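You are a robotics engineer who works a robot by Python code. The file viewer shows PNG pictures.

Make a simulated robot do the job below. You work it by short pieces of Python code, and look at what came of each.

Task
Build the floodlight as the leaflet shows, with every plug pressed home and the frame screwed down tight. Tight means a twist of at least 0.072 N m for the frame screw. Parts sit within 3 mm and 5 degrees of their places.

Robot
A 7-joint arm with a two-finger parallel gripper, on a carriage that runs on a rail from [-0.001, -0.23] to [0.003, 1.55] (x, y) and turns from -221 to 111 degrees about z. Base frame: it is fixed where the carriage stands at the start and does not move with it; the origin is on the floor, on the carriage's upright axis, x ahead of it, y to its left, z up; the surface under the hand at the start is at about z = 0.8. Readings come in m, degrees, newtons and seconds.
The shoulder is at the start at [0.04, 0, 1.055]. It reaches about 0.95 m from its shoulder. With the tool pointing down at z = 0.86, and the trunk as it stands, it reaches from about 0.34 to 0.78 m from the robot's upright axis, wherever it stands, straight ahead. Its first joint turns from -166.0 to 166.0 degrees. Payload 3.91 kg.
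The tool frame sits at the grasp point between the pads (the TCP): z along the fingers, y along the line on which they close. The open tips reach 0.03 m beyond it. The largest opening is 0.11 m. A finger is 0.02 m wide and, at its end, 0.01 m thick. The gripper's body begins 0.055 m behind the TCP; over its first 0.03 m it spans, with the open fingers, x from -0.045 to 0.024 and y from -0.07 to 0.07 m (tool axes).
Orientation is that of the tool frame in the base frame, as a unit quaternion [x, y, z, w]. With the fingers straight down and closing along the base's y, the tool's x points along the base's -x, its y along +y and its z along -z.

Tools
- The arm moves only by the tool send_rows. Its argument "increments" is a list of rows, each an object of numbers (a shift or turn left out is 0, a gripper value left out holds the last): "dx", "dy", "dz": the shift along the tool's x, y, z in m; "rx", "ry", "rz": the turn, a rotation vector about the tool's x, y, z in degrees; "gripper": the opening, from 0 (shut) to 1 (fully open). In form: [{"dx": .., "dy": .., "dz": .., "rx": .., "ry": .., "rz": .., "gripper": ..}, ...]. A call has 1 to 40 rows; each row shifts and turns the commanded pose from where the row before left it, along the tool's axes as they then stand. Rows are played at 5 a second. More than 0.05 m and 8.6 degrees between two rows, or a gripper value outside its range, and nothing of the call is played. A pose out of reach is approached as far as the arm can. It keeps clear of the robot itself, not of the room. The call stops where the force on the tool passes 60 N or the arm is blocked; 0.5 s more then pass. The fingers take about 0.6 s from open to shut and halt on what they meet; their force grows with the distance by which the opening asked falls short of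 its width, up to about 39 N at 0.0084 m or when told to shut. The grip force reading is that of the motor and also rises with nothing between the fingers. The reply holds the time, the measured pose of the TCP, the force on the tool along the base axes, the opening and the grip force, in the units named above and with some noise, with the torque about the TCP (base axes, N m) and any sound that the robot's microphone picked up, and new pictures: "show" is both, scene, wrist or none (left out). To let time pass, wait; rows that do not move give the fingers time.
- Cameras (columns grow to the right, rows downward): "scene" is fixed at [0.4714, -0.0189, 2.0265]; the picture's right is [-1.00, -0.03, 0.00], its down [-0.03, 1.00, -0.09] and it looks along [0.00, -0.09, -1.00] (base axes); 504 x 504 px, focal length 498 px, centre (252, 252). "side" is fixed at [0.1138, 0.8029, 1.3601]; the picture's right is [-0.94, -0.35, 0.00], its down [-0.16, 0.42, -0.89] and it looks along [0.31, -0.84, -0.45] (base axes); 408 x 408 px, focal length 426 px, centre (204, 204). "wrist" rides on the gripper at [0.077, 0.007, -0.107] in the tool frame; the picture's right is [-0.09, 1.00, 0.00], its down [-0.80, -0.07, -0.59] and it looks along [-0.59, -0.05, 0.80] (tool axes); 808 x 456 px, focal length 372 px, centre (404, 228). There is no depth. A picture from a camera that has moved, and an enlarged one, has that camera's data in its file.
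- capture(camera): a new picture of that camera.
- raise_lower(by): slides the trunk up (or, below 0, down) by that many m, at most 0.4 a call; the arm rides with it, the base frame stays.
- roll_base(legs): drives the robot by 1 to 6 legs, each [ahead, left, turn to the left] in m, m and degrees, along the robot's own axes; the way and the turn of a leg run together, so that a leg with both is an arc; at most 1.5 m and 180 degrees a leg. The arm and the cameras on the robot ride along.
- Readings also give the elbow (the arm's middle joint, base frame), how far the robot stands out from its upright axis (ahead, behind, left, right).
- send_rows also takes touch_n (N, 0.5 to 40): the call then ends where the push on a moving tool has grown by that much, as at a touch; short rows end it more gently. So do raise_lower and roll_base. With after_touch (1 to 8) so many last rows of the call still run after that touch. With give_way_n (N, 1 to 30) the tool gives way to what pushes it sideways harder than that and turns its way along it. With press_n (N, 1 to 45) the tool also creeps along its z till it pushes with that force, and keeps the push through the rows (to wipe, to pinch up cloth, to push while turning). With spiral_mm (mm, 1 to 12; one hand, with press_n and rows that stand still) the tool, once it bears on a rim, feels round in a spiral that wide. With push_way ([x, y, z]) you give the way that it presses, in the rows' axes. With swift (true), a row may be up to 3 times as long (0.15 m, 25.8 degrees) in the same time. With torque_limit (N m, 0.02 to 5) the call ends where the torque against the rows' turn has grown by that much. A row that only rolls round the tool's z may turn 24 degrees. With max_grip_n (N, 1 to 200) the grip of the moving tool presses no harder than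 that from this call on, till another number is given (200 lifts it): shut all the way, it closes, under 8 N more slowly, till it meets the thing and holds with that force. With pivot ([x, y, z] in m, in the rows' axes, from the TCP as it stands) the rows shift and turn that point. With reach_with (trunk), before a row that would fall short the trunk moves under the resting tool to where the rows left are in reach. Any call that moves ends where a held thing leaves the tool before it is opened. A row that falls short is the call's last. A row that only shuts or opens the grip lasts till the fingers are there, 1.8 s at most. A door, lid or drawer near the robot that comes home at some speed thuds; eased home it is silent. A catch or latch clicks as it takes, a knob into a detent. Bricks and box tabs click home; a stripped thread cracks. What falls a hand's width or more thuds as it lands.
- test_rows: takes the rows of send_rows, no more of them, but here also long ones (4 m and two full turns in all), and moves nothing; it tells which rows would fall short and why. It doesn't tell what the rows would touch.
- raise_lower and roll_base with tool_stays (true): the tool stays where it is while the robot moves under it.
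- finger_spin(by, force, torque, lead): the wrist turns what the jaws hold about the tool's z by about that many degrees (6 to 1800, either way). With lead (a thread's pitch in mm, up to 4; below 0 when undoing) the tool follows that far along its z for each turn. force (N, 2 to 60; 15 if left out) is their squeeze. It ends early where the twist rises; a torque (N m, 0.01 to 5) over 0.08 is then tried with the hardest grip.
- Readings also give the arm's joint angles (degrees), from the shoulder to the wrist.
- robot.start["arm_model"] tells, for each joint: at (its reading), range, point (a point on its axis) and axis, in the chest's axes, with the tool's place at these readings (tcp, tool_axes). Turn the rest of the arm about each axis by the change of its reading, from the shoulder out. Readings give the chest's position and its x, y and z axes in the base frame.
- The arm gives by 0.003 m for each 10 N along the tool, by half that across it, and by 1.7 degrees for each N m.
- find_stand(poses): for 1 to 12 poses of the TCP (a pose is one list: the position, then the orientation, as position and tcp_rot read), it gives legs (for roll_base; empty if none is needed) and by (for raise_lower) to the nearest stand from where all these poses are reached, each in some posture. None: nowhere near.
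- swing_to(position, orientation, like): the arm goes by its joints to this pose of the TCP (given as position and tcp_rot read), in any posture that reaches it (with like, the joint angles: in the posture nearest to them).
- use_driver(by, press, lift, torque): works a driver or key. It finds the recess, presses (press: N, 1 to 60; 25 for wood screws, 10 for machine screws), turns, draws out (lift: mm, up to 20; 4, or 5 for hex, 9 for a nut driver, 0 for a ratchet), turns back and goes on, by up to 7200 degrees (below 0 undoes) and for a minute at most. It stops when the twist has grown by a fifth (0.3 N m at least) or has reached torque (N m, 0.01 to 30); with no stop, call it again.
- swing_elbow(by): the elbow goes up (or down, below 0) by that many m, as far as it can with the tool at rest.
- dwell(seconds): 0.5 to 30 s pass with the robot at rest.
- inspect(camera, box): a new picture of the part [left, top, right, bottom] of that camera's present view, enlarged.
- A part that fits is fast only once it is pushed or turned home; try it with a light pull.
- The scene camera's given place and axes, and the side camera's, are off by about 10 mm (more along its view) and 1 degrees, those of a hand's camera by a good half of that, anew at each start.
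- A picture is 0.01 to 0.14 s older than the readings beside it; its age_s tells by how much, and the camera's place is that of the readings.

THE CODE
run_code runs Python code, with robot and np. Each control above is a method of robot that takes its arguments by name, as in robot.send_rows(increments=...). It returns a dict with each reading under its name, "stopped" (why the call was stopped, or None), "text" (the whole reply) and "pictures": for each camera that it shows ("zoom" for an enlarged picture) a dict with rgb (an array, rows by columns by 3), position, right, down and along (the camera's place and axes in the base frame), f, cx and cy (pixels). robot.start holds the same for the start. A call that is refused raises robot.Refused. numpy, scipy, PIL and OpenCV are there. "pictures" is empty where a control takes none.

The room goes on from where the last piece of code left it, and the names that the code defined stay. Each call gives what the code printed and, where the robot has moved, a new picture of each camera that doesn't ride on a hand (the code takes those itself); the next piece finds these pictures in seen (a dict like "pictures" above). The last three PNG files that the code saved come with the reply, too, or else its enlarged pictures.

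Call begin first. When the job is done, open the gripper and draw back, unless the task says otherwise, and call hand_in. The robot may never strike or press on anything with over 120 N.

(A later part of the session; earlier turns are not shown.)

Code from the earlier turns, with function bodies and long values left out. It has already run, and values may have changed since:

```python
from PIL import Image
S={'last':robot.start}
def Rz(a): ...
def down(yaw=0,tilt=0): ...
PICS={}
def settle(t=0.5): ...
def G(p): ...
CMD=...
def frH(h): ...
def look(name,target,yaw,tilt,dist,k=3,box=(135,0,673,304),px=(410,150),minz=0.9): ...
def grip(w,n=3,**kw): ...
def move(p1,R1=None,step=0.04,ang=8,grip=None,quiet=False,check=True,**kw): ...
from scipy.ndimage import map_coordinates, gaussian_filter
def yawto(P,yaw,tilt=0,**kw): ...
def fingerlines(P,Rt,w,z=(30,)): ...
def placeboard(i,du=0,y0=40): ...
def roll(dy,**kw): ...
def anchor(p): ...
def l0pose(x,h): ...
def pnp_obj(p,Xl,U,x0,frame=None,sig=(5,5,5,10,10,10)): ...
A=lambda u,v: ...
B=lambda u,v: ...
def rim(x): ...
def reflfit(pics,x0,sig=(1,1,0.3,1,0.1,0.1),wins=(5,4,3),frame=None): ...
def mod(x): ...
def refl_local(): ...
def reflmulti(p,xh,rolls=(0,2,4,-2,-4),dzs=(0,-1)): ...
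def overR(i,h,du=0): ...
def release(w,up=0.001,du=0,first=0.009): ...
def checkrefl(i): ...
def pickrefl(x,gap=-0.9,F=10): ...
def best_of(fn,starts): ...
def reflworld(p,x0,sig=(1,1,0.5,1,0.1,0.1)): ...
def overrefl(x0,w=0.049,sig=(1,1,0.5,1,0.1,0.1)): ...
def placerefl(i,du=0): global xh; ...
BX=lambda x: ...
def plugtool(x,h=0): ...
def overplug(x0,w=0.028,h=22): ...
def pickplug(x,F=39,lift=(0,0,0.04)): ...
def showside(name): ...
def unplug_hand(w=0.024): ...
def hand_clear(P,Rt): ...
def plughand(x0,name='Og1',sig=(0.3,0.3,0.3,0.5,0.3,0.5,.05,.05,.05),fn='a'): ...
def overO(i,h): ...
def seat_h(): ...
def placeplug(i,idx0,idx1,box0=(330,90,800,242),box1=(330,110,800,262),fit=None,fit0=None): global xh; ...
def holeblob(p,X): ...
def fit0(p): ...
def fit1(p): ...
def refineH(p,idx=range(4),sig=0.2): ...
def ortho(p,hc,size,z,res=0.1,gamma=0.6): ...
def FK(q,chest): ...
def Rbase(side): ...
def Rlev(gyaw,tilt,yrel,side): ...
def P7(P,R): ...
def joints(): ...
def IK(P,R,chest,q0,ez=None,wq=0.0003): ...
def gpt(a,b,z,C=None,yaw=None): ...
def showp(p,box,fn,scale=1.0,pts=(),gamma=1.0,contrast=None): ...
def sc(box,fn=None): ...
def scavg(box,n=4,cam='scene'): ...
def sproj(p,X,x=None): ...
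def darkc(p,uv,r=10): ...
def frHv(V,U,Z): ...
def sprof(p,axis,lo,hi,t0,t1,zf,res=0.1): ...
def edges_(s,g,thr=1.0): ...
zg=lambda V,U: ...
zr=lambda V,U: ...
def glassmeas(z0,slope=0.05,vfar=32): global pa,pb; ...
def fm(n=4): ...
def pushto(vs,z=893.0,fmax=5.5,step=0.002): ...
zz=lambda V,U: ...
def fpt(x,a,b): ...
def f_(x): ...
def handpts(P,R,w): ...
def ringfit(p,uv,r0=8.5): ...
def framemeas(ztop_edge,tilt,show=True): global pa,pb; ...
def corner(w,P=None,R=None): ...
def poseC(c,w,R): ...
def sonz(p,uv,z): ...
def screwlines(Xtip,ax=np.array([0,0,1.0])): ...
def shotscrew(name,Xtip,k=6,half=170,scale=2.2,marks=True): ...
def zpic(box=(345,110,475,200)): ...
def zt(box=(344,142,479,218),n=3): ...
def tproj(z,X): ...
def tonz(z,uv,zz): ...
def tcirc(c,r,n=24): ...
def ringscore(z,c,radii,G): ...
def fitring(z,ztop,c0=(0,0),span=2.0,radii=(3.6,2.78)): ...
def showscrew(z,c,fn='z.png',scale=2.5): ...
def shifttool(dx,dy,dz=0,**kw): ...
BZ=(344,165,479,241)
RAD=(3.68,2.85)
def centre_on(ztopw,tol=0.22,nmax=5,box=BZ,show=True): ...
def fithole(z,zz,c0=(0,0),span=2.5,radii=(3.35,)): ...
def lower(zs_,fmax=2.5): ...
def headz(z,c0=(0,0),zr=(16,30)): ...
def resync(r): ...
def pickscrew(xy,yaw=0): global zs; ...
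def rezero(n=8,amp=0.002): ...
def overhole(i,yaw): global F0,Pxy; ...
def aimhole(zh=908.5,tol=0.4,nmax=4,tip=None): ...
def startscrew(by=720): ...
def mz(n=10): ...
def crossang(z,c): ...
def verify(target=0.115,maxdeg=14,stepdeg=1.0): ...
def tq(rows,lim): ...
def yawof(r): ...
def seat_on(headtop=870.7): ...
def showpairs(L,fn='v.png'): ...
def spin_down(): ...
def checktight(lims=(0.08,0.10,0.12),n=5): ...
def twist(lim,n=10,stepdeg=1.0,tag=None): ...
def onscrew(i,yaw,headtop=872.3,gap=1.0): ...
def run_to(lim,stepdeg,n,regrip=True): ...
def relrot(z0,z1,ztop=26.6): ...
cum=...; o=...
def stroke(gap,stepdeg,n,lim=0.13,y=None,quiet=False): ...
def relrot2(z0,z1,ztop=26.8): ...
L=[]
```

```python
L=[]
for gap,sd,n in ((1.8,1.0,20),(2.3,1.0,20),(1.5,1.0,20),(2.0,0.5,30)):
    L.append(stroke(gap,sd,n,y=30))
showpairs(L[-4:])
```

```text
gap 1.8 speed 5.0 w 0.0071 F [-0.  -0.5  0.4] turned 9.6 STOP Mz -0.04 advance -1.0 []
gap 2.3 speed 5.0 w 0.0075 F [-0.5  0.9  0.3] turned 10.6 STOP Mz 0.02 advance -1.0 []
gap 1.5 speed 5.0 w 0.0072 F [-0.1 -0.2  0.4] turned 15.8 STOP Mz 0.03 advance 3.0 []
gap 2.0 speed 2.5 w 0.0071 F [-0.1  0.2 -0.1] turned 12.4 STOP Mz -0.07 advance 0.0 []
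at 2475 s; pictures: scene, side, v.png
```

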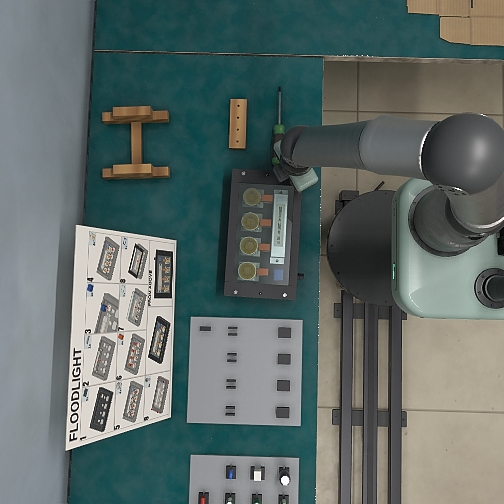

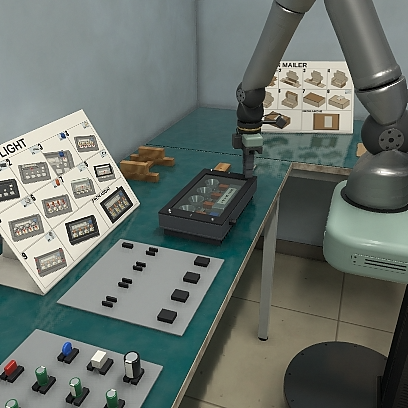

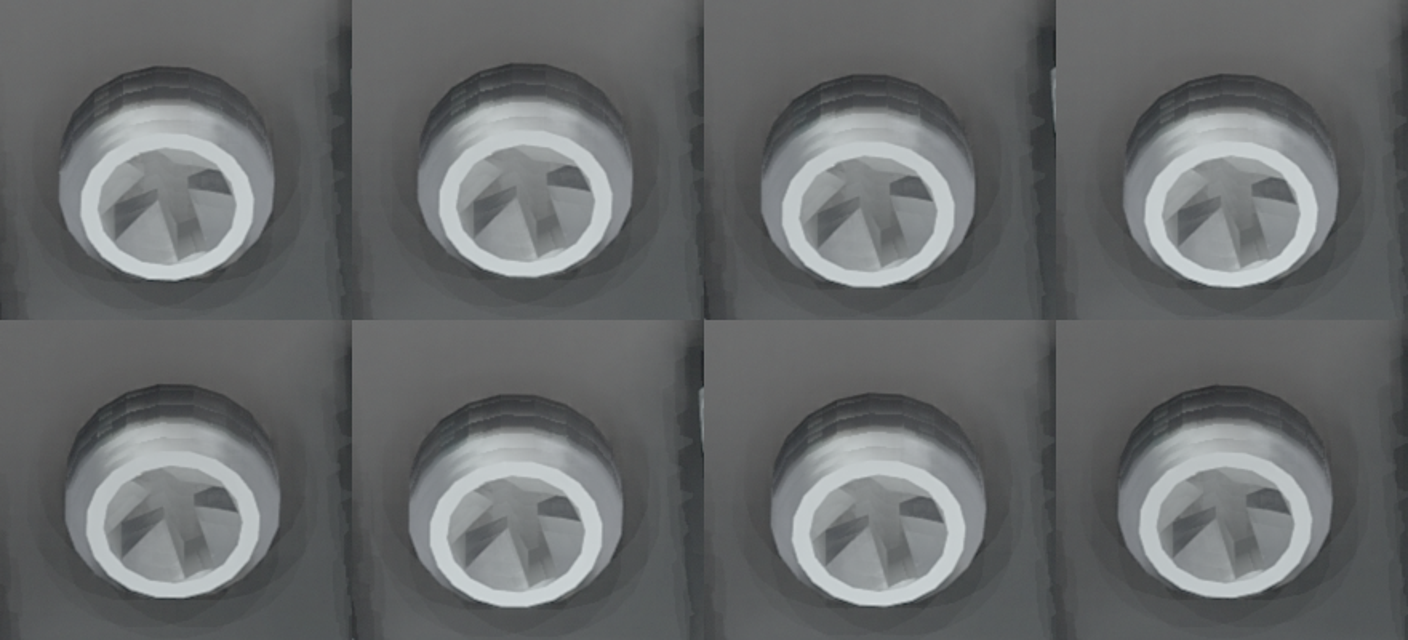

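```python
def finish(y,nmax=8):
    S['Pc']=CMD['p'].copy(); L=[]; good=0
    gaps=[1.8,1.5,2.1,1.2,1.8,2.3,1.5,1.9,1.3,2.0]
    for k_ in range(nmax):
        o=stroke(gaps[k_],1.0,22,y=y); L.append(o)
        if o[3] and o[2]<=2.5: good+=1
        elif o[2]>2.5: good=0
        if good>=2: break
    showpairs(L[-4:]); return L
c=onscrew(3,150,872.3,1.3)
r=robot.finger_spin(by=540,force=15,torque=0.11,lead=0.1); print(r['text'].split('chest axes')[1][54:], r['position'], r['joint angles']); resync(r)
c=onscrew(3,150,871.0,1.5)
r=robot.finger_spin(by=400,force=25,torque=0.11,lead=0.1); print(r['text'].split('chest axes')[1][54:], r['position'], r['joint angles']); resync(r)
```

```text
q [-14.4, 29.9, 7.8, 106.5, -5.3, 44.1, -125.2] elbow [0.2491, -0.139, 1.366] wrist [ 0.505 -0.027  1.134] base [0.0005, -0.1956, -0.1] chest [-0.0005, -0.2016, 1.0559]
bias [-0.78 -0.26 -0.43] sd [0.68 0.41 0.23]
[(898.5, -0.2), (898.1, -0.4), (897.7, 0.0), (897.3, -0.2), (896.9, 1.0), (896.5, 1.5)]
touch at 896.95
head [ 0.1  0.6 27.7] 0.41
head [ 0.5  -0.78 25.5 ] 0.38 F [-0.1  0.2  0.1]
fingers rolled: 540.0
strokes: 4 [0.5053, -0.0275, 0.8985] [-37.1, 34.6, -21.4, 107.3, 18.2, 41.6, 35.8]
q [-2.7, 31.2, 22.6, 106.7, -16.6, 45.1, -116.1] elbow [0.2696, -0.1753, 1.3634] wrist [ 0.505 -0.028  1.135] base [0.0005, -0.1956, -0.1] chest [-0.0005, -0.2016, 1.0559]
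bias [-0.36 -0.35 -0.62] sd [0.42 0.7  0.73]
[(898.5, 0.1), (898.1, 0.2), (897.7, 0.4), (897.3, 0.1), (896.9, 0.2), (896.5, 1.2), (896.1, 1.6)]
touch at 896.59
head [-0.81  0.03 29.  ] 0.4
head [-0.5   0.12 27.  ] 0.41 F [-0.1  0.6  0. ]
fingers rolled: 313.0
strokes: 5
stopped: the twist at the wrist rose to the torque asked for [0.5047, -0.0269, 0.8991] [-30.4, 33.3, -12.7, 107.3, 10.6, 40.6, 24.0]
at 2581 s; pictures: scene, side, 3998_zoom.png, 3999_zoom.png, 4000_zoom.png
```

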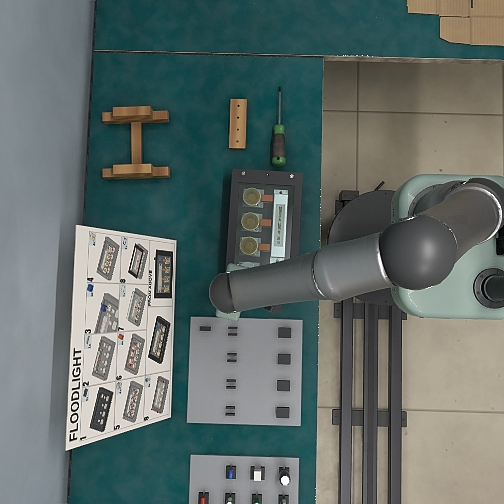

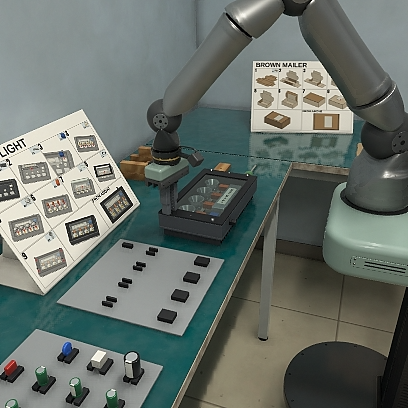

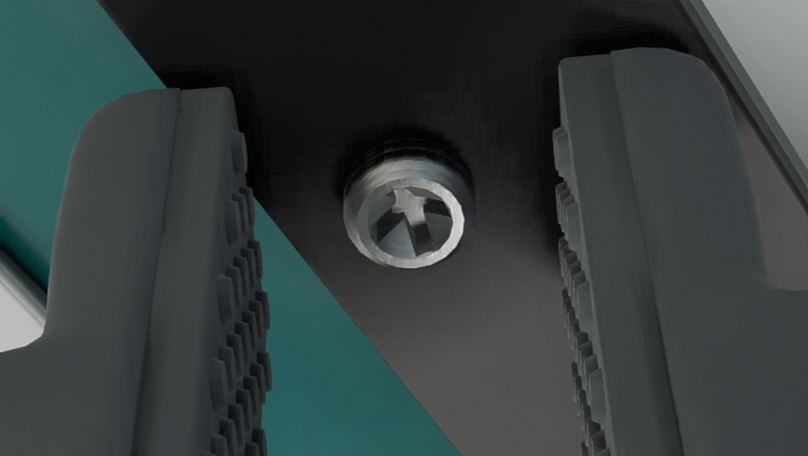

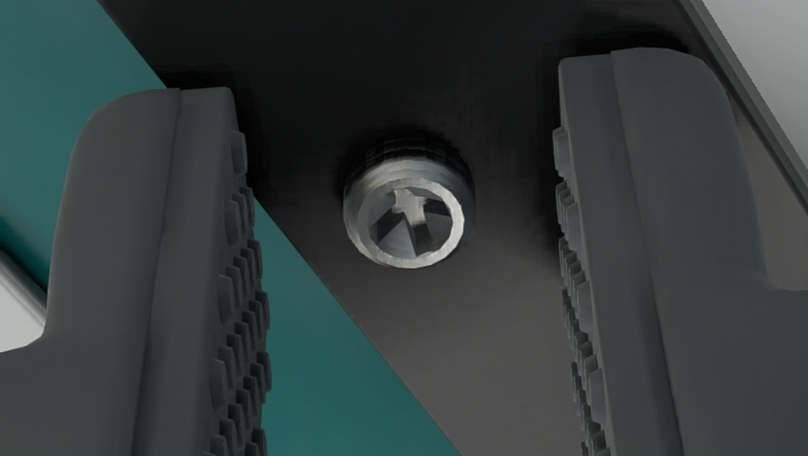

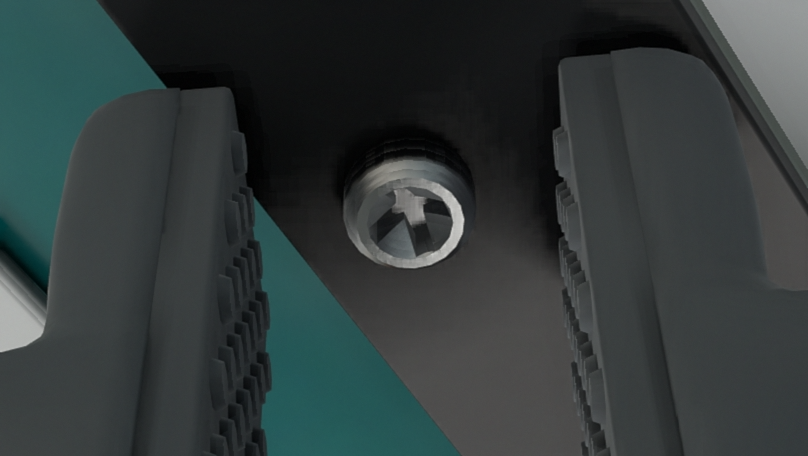

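```python
c=onscrew(3,30,870.7,1.0)
L=finish(30)
```

```text
q [-22.8, 29.6, -2.9, 106.6, 1.8, 43.8, -11.3] elbow [0.2461, -0.1177, 1.3698] wrist [ 0.505 -0.028  1.134] base [0.0005, -0.1956, -0.1] chest [-0.0005, -0.2016, 1.0559]
bias [ 0.1   0.14 -0.78] sd [0.6  0.85 0.57]
[(898.5, 0.1), (898.1, 0.1), (897.7, 0.1), (897.3, 0.1), (896.9, -0.3), (896.5, -0.3), (896.1, 1.6)]
touch at 896.59
head [-0.03 -0.28 29.3 ] 0.45
head [-0.03 -0.03 26.8 ] 0.46 F [-0.2 -0.3  0. ]
gap 1.8 speed 5.0 w 0.0075 F [-0.2  0.5  0. ] turned 21.9 ran Mz 0.03 advance -1.0 []
gap 1.5 speed 5.0 w 0.0074 F [ 0.1 -0.   0.2] turned 21.6 ran Mz 0.11 advance 0.5 []
gap 2.1 speed 5.0 w 0.0076 F [-0.  -0.6 -0.3] turned 21.8 ran Mz -0.04 advance -1.0 []
gap 1.2 speed 5.0 w 0.0073 F [-0.2  0.1 -0.1] turned 21.6 ran Mz 0.1 advance 0.0 []
gap 1.8 speed 5.0 w 0.0074 F [-0.2  0.5  0.2] turned 21.6 ran Mz 0.06 advance -1.0 []
gap 2.3 speed 5.0 w 0.0072 F [-0.1  0.1 -0.2] turned 21.5 ran Mz 0.01 advance -2.0 []
gap 1.5 speed 5.0 w 0.0075 F [-0.5  0.8  0.2] turned 21.9 ran Mz 0.06 advance 0.5 []
gap 1.9 speed 5.0 w 0.0075 F [ 0.3 -0.5  0.2] turned 22.1 ran Mz 0.04 advance -0.5 []
at 2715 s; pictures: scene, side, v.png
```

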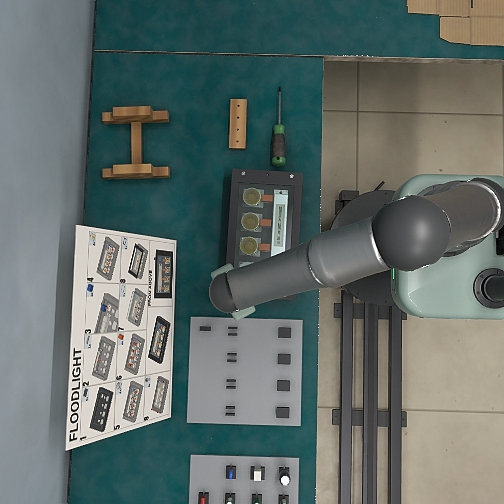

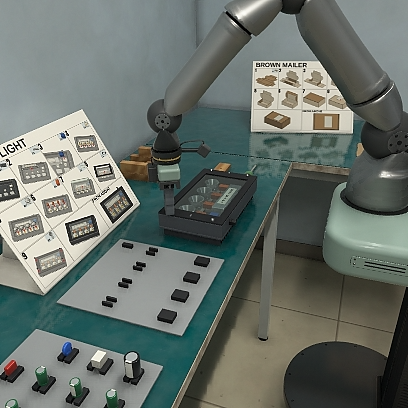

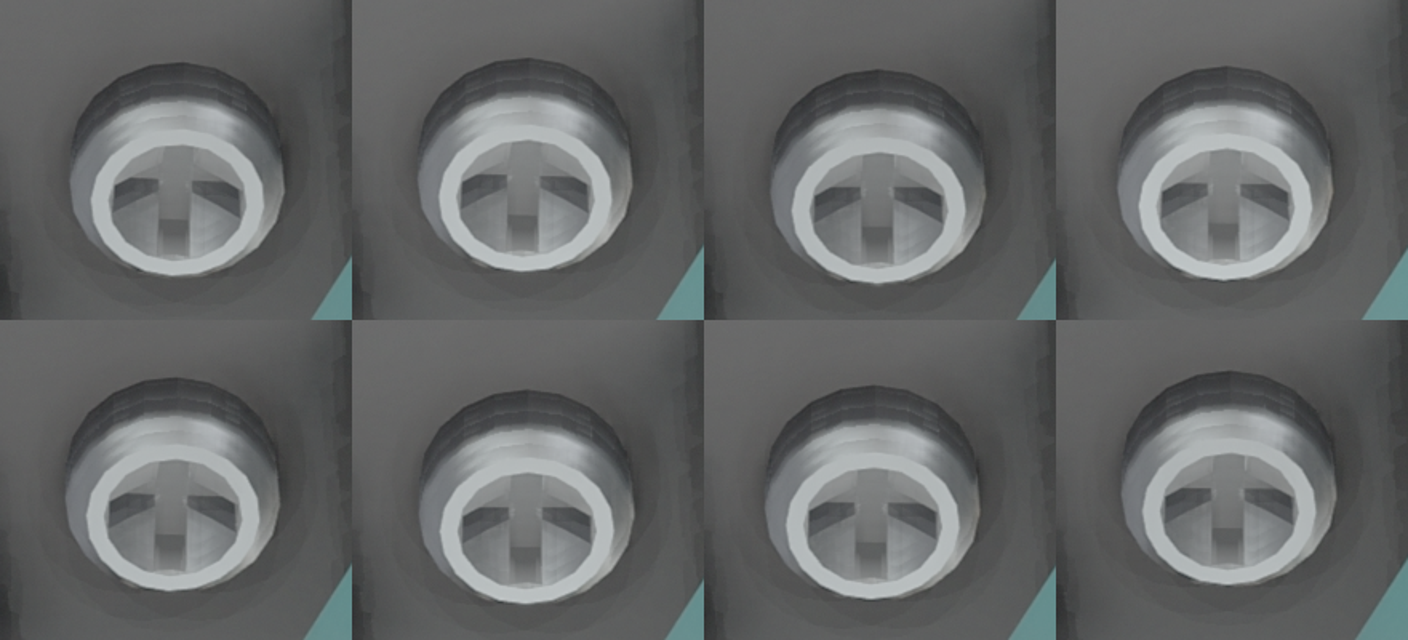

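```python
print('net',relrot2(L[0][0],L[-1][1]))
zref=L[0][0]
L2=[]
for lim in (0.09,0.10,0.11,0.12):
    for k_ in range(2):
        print('limit',lim,end=' '); o=stroke(1.4,1.0,12,lim=lim,y=30); L2.append(o)
        if o[3]: break
    if not o[3]: break
print('net',relrot2(zref,L2[-1][1]))
showpairs([(zref,L2[-1][1])])
```

```text
net -4.5
limit 0.09 gap 1.4 speed 5.0 w 0.0072 F [0.  0.6 0.5] turned 9.1 STOP Mz 0.01 advance 0.5 []
limit 0.1 gap 1.4 speed 5.0 w 0.0073 F [-0.   0.  -0.1] turned 11.4 ran Mz 0.1 advance 0.0 []
limit 0.1 gap 1.4 speed 5.0 w 0.0075 F [ 1.1 -2.1  0.3] turned 12.0 ran Mz 0.1 advance 0.5 []
net -3.5
at 2748 s; pictures: scene, side, v.png
```

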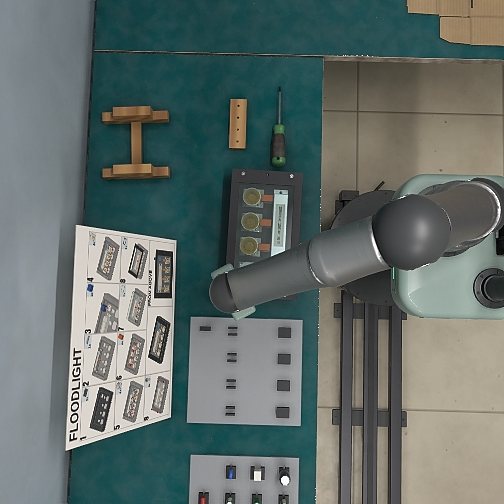

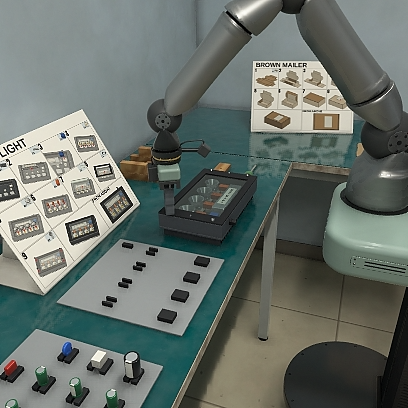

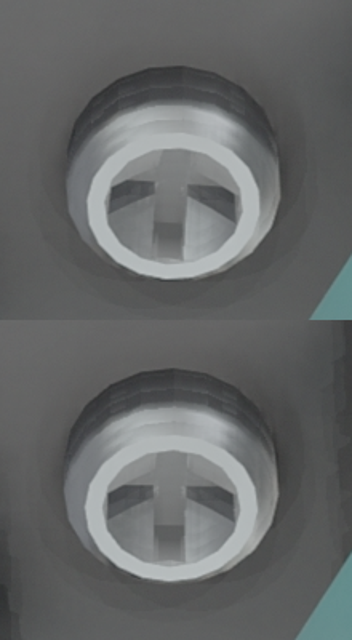

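```python
za=zt(BZ,3); robot.dwell(seconds=30); robot.dwell(seconds=30); zb=zt(BZ,3)
print('drift in 60 s',relrot2(za,zb), 'max pixel diff',np.abs(gaussian_filter((za['rgb']-zb['rgb']).mean(2),1)[90:290,300:520]).max())
showpairs([(za,zb)])
```

```text
drift in 60 s 0.0 max pixel diff 18.828401407456088
at 2808 s; pictures: scene, side, v.png
```

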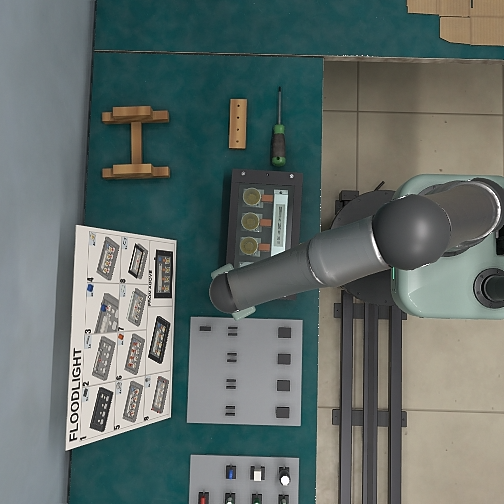

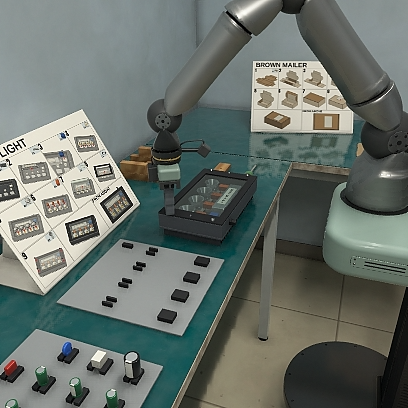

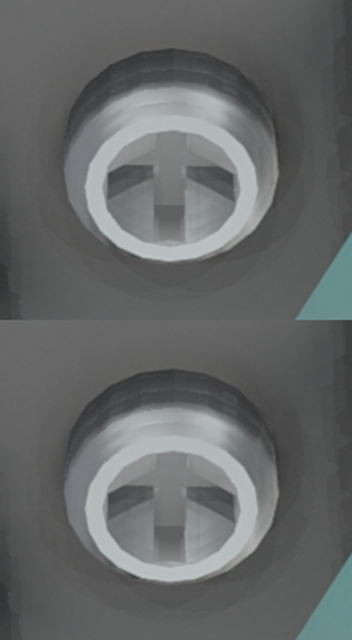

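```python
c=onscrew(2,30,870.7,1.0)
S['Pc']=CMD['p'].copy(); L=[]
for gap,y in ((1.7,30),(1.4,30),(1.7,30),(1.2,30)):
    L.append(stroke(gap,1.0,22,y=y))
print('net',relrot2(L[0][0],L[-1][1]))
showpairs(L)
```

```text
q [8.9, 26.1, -4.9, 112.3, 3.5, 41.7, -46.0] elbow [0.2381, -0.2335, 1.3809] wrist [ 0.496 -0.306  1.137] base [0.0005, -0.1956, -0.1] chest [-0.0005, -0.2016, 1.0559]
bias [ 0.5  -1.02  0.15] sd [0.4  0.74 0.51]
[(898.5, -0.0), (898.1, -0.1), (897.7, -0.5), (897.3, -0.3), (896.9, -0.1), (896.5, 0.0), (896.1, 2.8)]
touch at 896.95
head [-0.44 -0.44 29.3 ] 0.47
head [-0.62  0.47 26.8 ] 0.47 F [ 0.1  0.2 -0.1]
gap 1.7 speed 5.0 w 0.0075 F [ 0.4 -0.2  0.1] turned 21.6 ran Mz 0.11 advance 14.5 []
gap 1.4 speed 5.0 w 0.0075 F [-0.9  1.2  0.4] turned 21.8 ran Mz 0.14 advance 2.0 []
gap 1.7 speed 5.0 w 0.0074 F [-0.3  2.7 -0. ] turned 21.8 ran Mz 0.03 advance -1.0 []
gap 1.2 speed 5.0 w 0.0076 F [-1.4  2.4 -0.1] turned 21.9 ran Mz 0.12 advance 0.0 []
net 15.5
at 2889 s; pictures: scene, side, v.png
```

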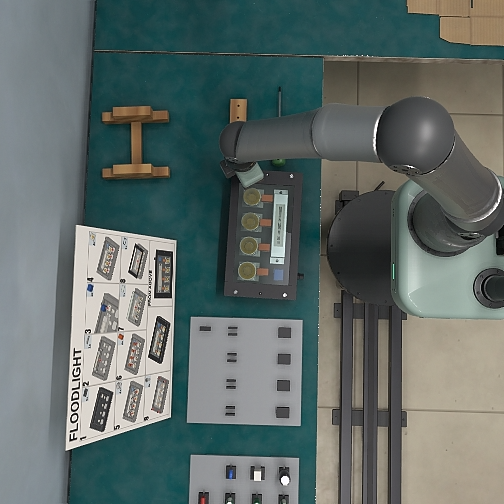

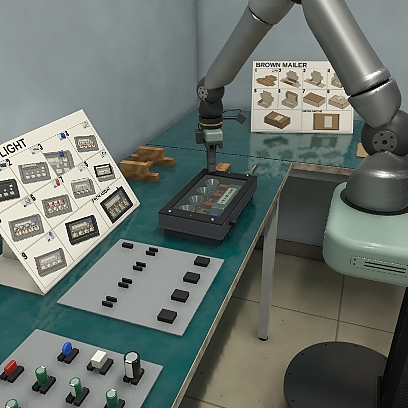

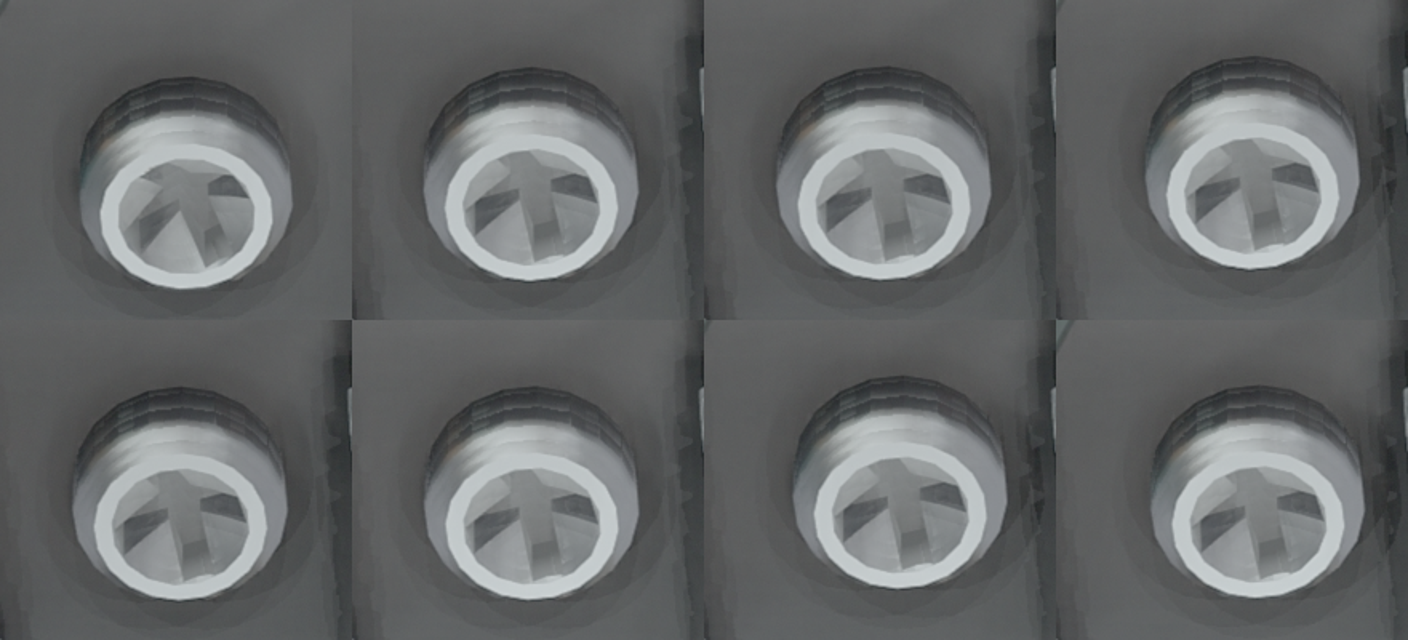

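```python
def round2(i,y,gaps=(1.7,1.4,1.6,1.2)):
    c=onscrew(i,y,870.7,1.0)
    S['Pc']=CMD['p'].copy(); L=[]
    for gap in gaps:
        L.append(stroke(gap,1.0,22,y=y))
    print('net',relrot2(L[0][0],L[-1][1]))
    showpairs(L); return L
LH1=round2(1,50)
```

```text
q [-21.7, 18.2, 5.8, 126.0, -3.6, 36.1, -19.9] elbow [0.1817, -0.1397, 1.4034] wrist [ 0.393 -0.023  1.136] base [0.0005, -0.1956, -0.1] chest [-0.0005, -0.2016, 1.0557]
bias [-1.34  0.13  0.09] sd [0.42 0.52 0.24]
[(898.5, -0.2), (898.1, -0.2), (897.7, 0.2), (897.3, -0.2), (896.9, -0.1), (896.5, 1.9)]
touch at 897.08
head [-0.68  0.62 29.3 ] 0.42
head [ 0.    0.32 26.8 ] 0.42 F [ 0.3  0.1 -0.2]
gap 1.7 speed 5.0 w 0.0072 F [-2.1  1.7 -0.2] turned 21.6 ran Mz 0.08 advance -2.0 []
gap 1.4 speed 5.0 w 0.007 F [-0.9  0.6 -0.1] turned 21.6 ran Mz 0.06 advance -2.5 []
gap 1.6 speed 5.0 w 0.0069 F [0.3 0.  0. ] turned 14.3 STOP Mz -0.04 advance 0.5 []
gap 1.2 speed 5.0 w 0.0077 F [ 0.7 -0.2  0. ] turned 21.9 ran Mz 0.12 advance -2.0 []
net -6.0
at 2967 s; pictures: scene, side, v.png
```

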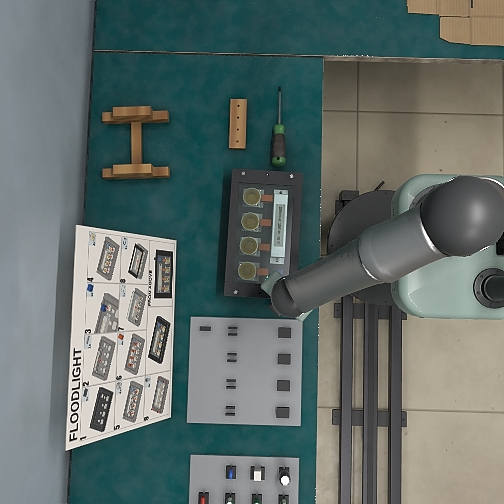

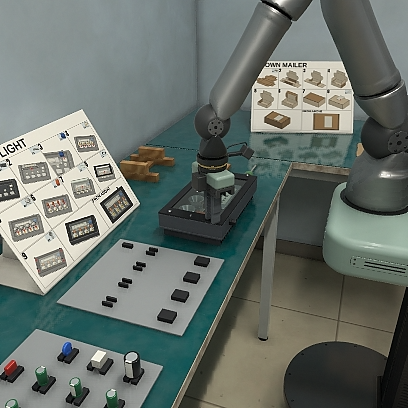

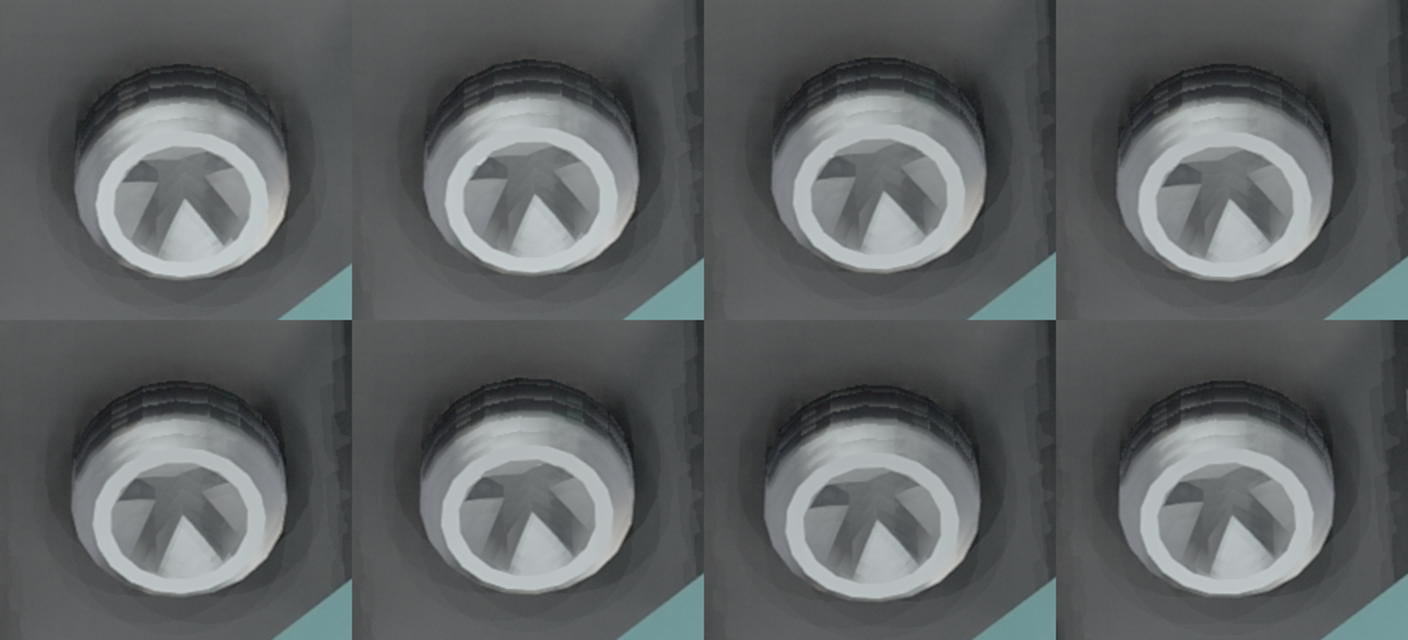

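```python
LH0=round2(0,30,gaps=(1.6,1.3))
```

```text
q [10.0, 14.1, -6.6, 132.8, 3.1, 33.2, -49.4] elbow [0.1673, -0.2266, 1.4141] wrist [ 0.383 -0.3    1.135] base [0.0005, -0.1956, -0.1] chest [-0.0005, -0.2016, 1.0558]
bias [ 1.58 -0.12 -0.51] sd [0.67 0.59 0.56]
[(898.5, 0.2), (898.1, 0.3), (897.7, 0.4), (897.3, 0.5), (896.9, 0.3), (896.5, 1.8)]
touch at 897.05
head [-0.78 -0.03 29.3 ] 0.48
head [-0.84 -0.1  26.8 ] 0.48 F [-0.2 -0.2  0.3]
gap 1.6 speed 5.0 w 0.0074 F [-0.2  0.  -0. ] turned 21.4 ran Mz 0.02 advance -2.5 []
gap 1.3 speed 5.0 w 0.0076 F [ 0.2 -3.4 -0. ] turned 11.3 STOP Mz 0.0 advance 0.5 []
net -2.0
at 3015 s; pictures: scene, side, v.png
```

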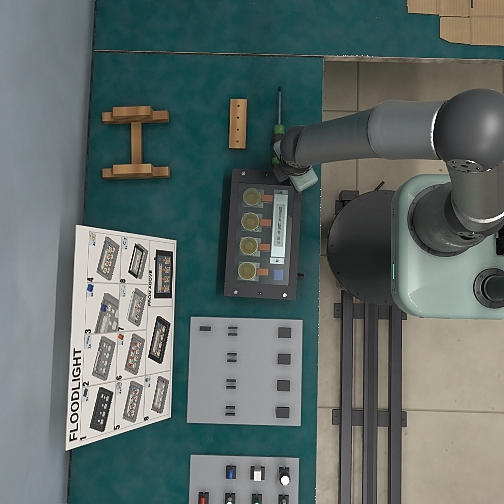

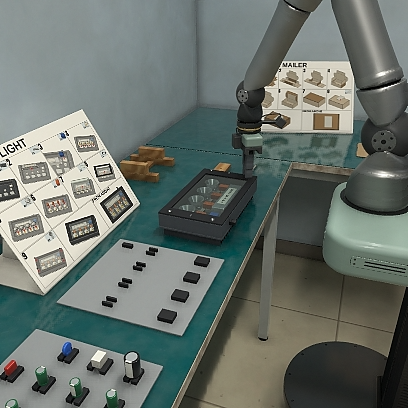

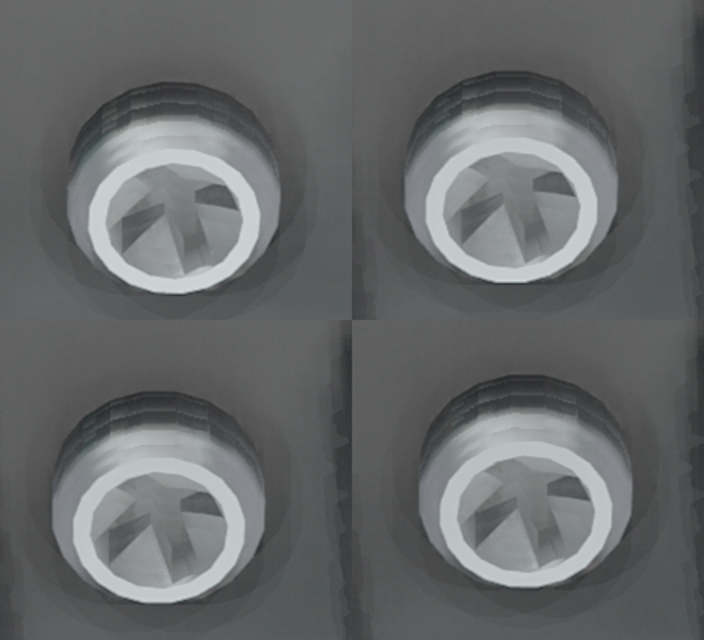

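```python
LH3=round2(3,65,gaps=(1.5,1.2))
```

```text
q [-13.9, 29.7, 8.3, 106.7, -5.7, 44.3, -39.6] elbow [0.2539, -0.1428, 1.3699] wrist [ 0.505 -0.028  1.135] base [0.0005, -0.1956, -0.1] chest [-0.0005, -0.2016, 1.0558]
bias [-0.21  0.23  0.19] sd [0.57 0.56 0.5 ]
[(898.5, 0.3), (898.1, 0.2), (897.7, 0.0), (897.3, 0.2), (896.9, 0.5), (896.5, 0.3), (896.1, 0.3), (895.7, 2.2)]
touch at 896.38
head [ 0.32 -0.5  29.3 ] 0.4
head [ 0.62 -0.44 26.8 ] 0.41 F [-0.1 -0.1 -0.1]
gap 1.5 speed 5.0 w 0.0075 F [ 1.1 -0.3  0.1] turned 19.9 STOP Mz 0.01 advance 1.0 []
gap 1.2 speed 5.0 w 0.0067 F [-1.8  0.9  0. ] turned 21.5 ran Mz 0.07 advance 0.0 []
net 1.0
at 3069 s; pictures: scene, side, v.png
```

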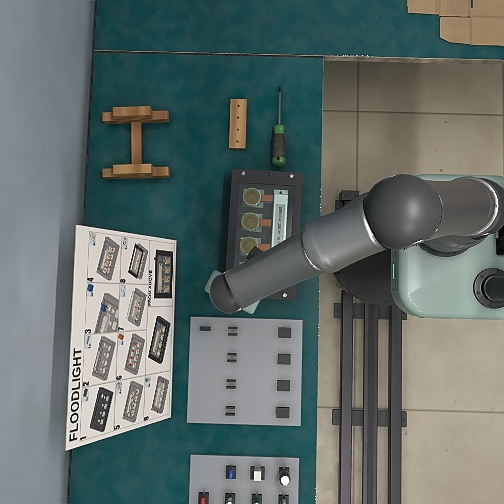

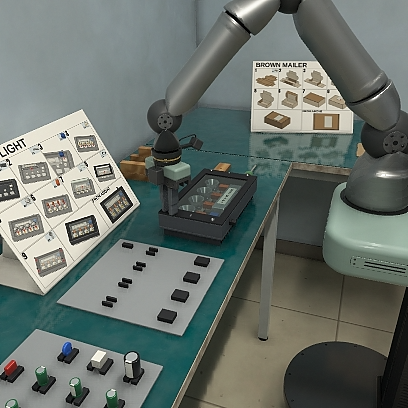

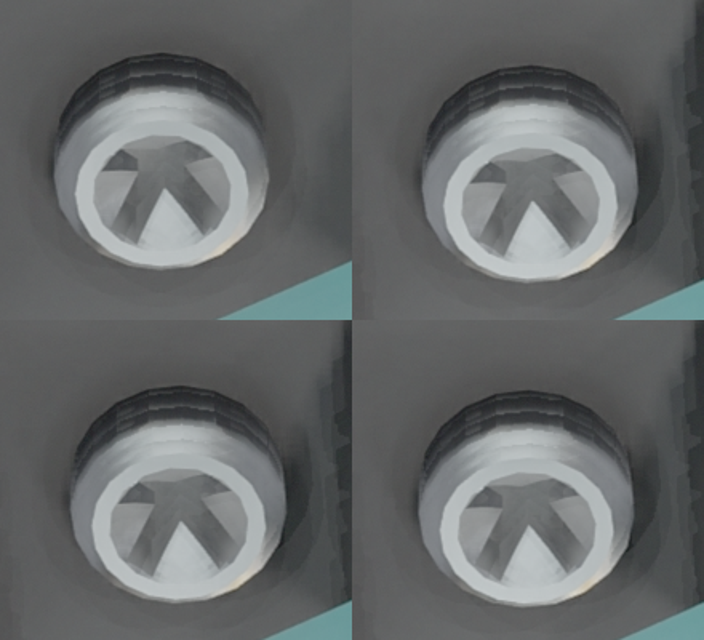

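```python
grip(0.022,n=2)
move(np.r_[CMD['p'][:2],1.0],CMD['R'],step=0.015)
grip(0.11,n=3)
yawto(np.array([0.45,-0.15,1.08]),0)
look('E1',list(frH([6,0,866])),0,5,0.36,k=2,box=(0,0,808,456),px=(410,150))
showp(PICS['E1'],(300,60,1340,620),'e1.png',1.25,gamma=0.7)
move(np.array([0.36,-0.52,1.15]),down(0),step=0.03); joints()
BA=[226,142,310,226]; BB=[220,232,304,316]
pa=scavg(BA); pb=scavg(BB); pm=scavg([222,188,306,272])
Image.fromarray((np.clip(np.hstack([pa['rgb'],pm['rgb'],pb['rgb']])/255,0,1)**0.75*255).astype(np.uint8)).save('a.png')
qs=scavg([152,150,262,260],3,'side'); showp(qs,(0,0,408,408),'d.png',2.2,gamma=0.7)
```

```text
t 3071.4 p [ 0.5055 -0.0263  0.9985] d_cmd [-0.   0.4 -0.8] ypr [64.9 -0.1 -0.1] F [0.3, -0.5, -0.3] M [0.0, 0.04, 0.01] w 0.0222 ff 0.0 stop None
t 3075.0 p [ 0.4498 -0.1486  1.0814] d_cmd [-0.1  1.   1. ] ypr [-0.3  0.   0. ] F [-0.9, -0.4, 0.5] M [-0.02, -0.03, 0.02] w 0.1099 ff 0.0 stop None
E1 [ 0.355 -0.158  1.085] [-9.9, -10.4, -1.7, 130.2, -1.0, 55.3, 8.4]
t 3079.6 p [ 0.3602 -0.5196  1.1503] d_cmd [0.2 0.3 0.3] ypr [-0.  -0.1  0.1] F [0.0, 0.2, 0.2] M [0.0, -0.02, 0.0] w 0.1099 ff 0.0 stop None
q [15.8, 10.5, -33.4, 98.2, 6.0, 72.9, -50.5] elbow [0.1336, -0.2491, 1.4243] wrist [ 0.359 -0.521  1.355] base [0.0005, -0.1956, -0.1] chest [-0.0005, -0.2016, 1.0558]
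at 3080 s; pictures: scene, side, e1.png, a.png, d.png
```

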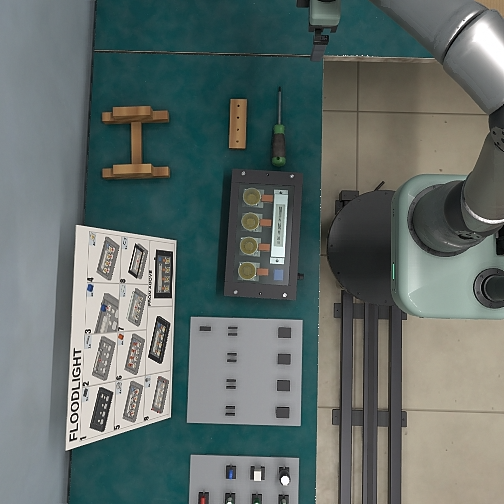

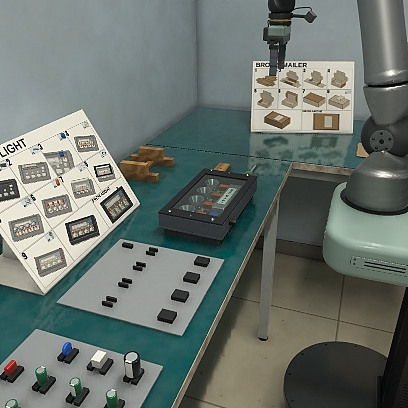

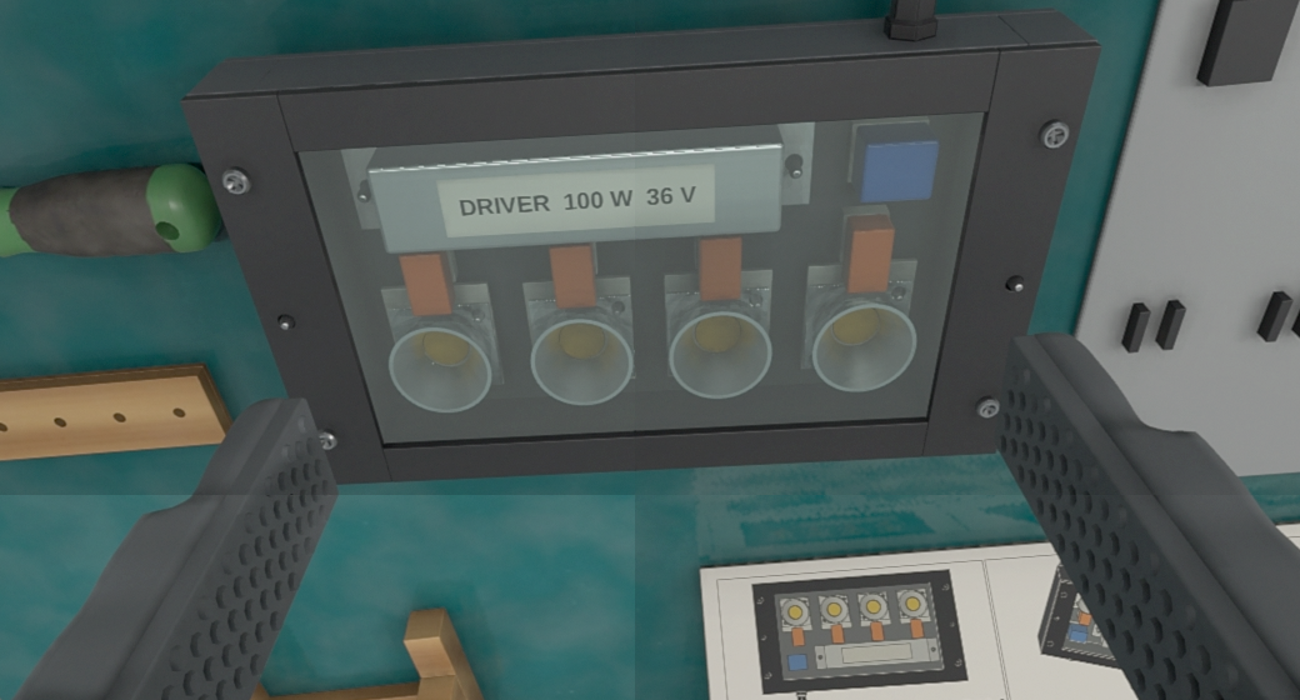

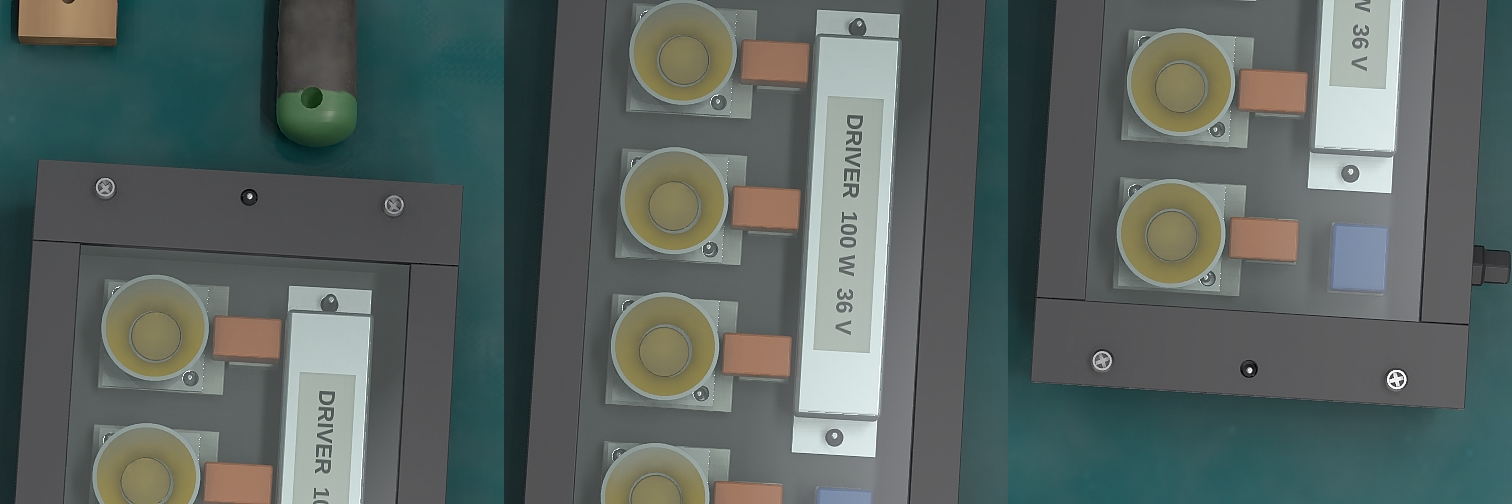

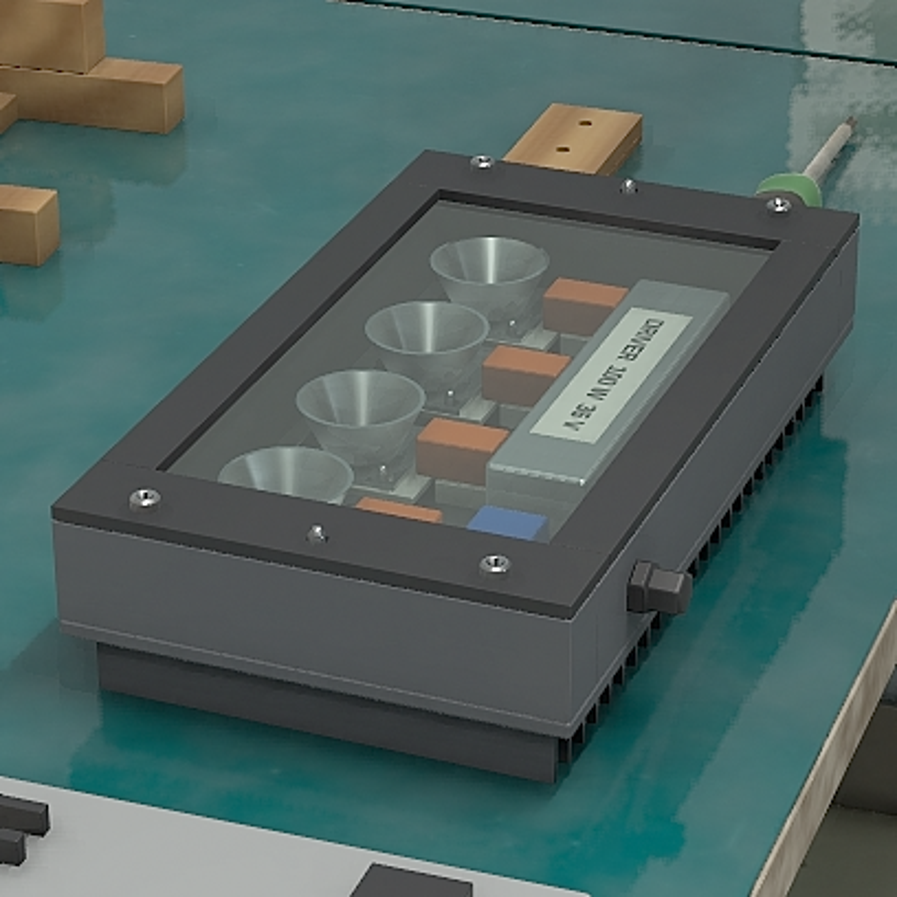

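Request:
hand_in()

```text
Handed in.
```

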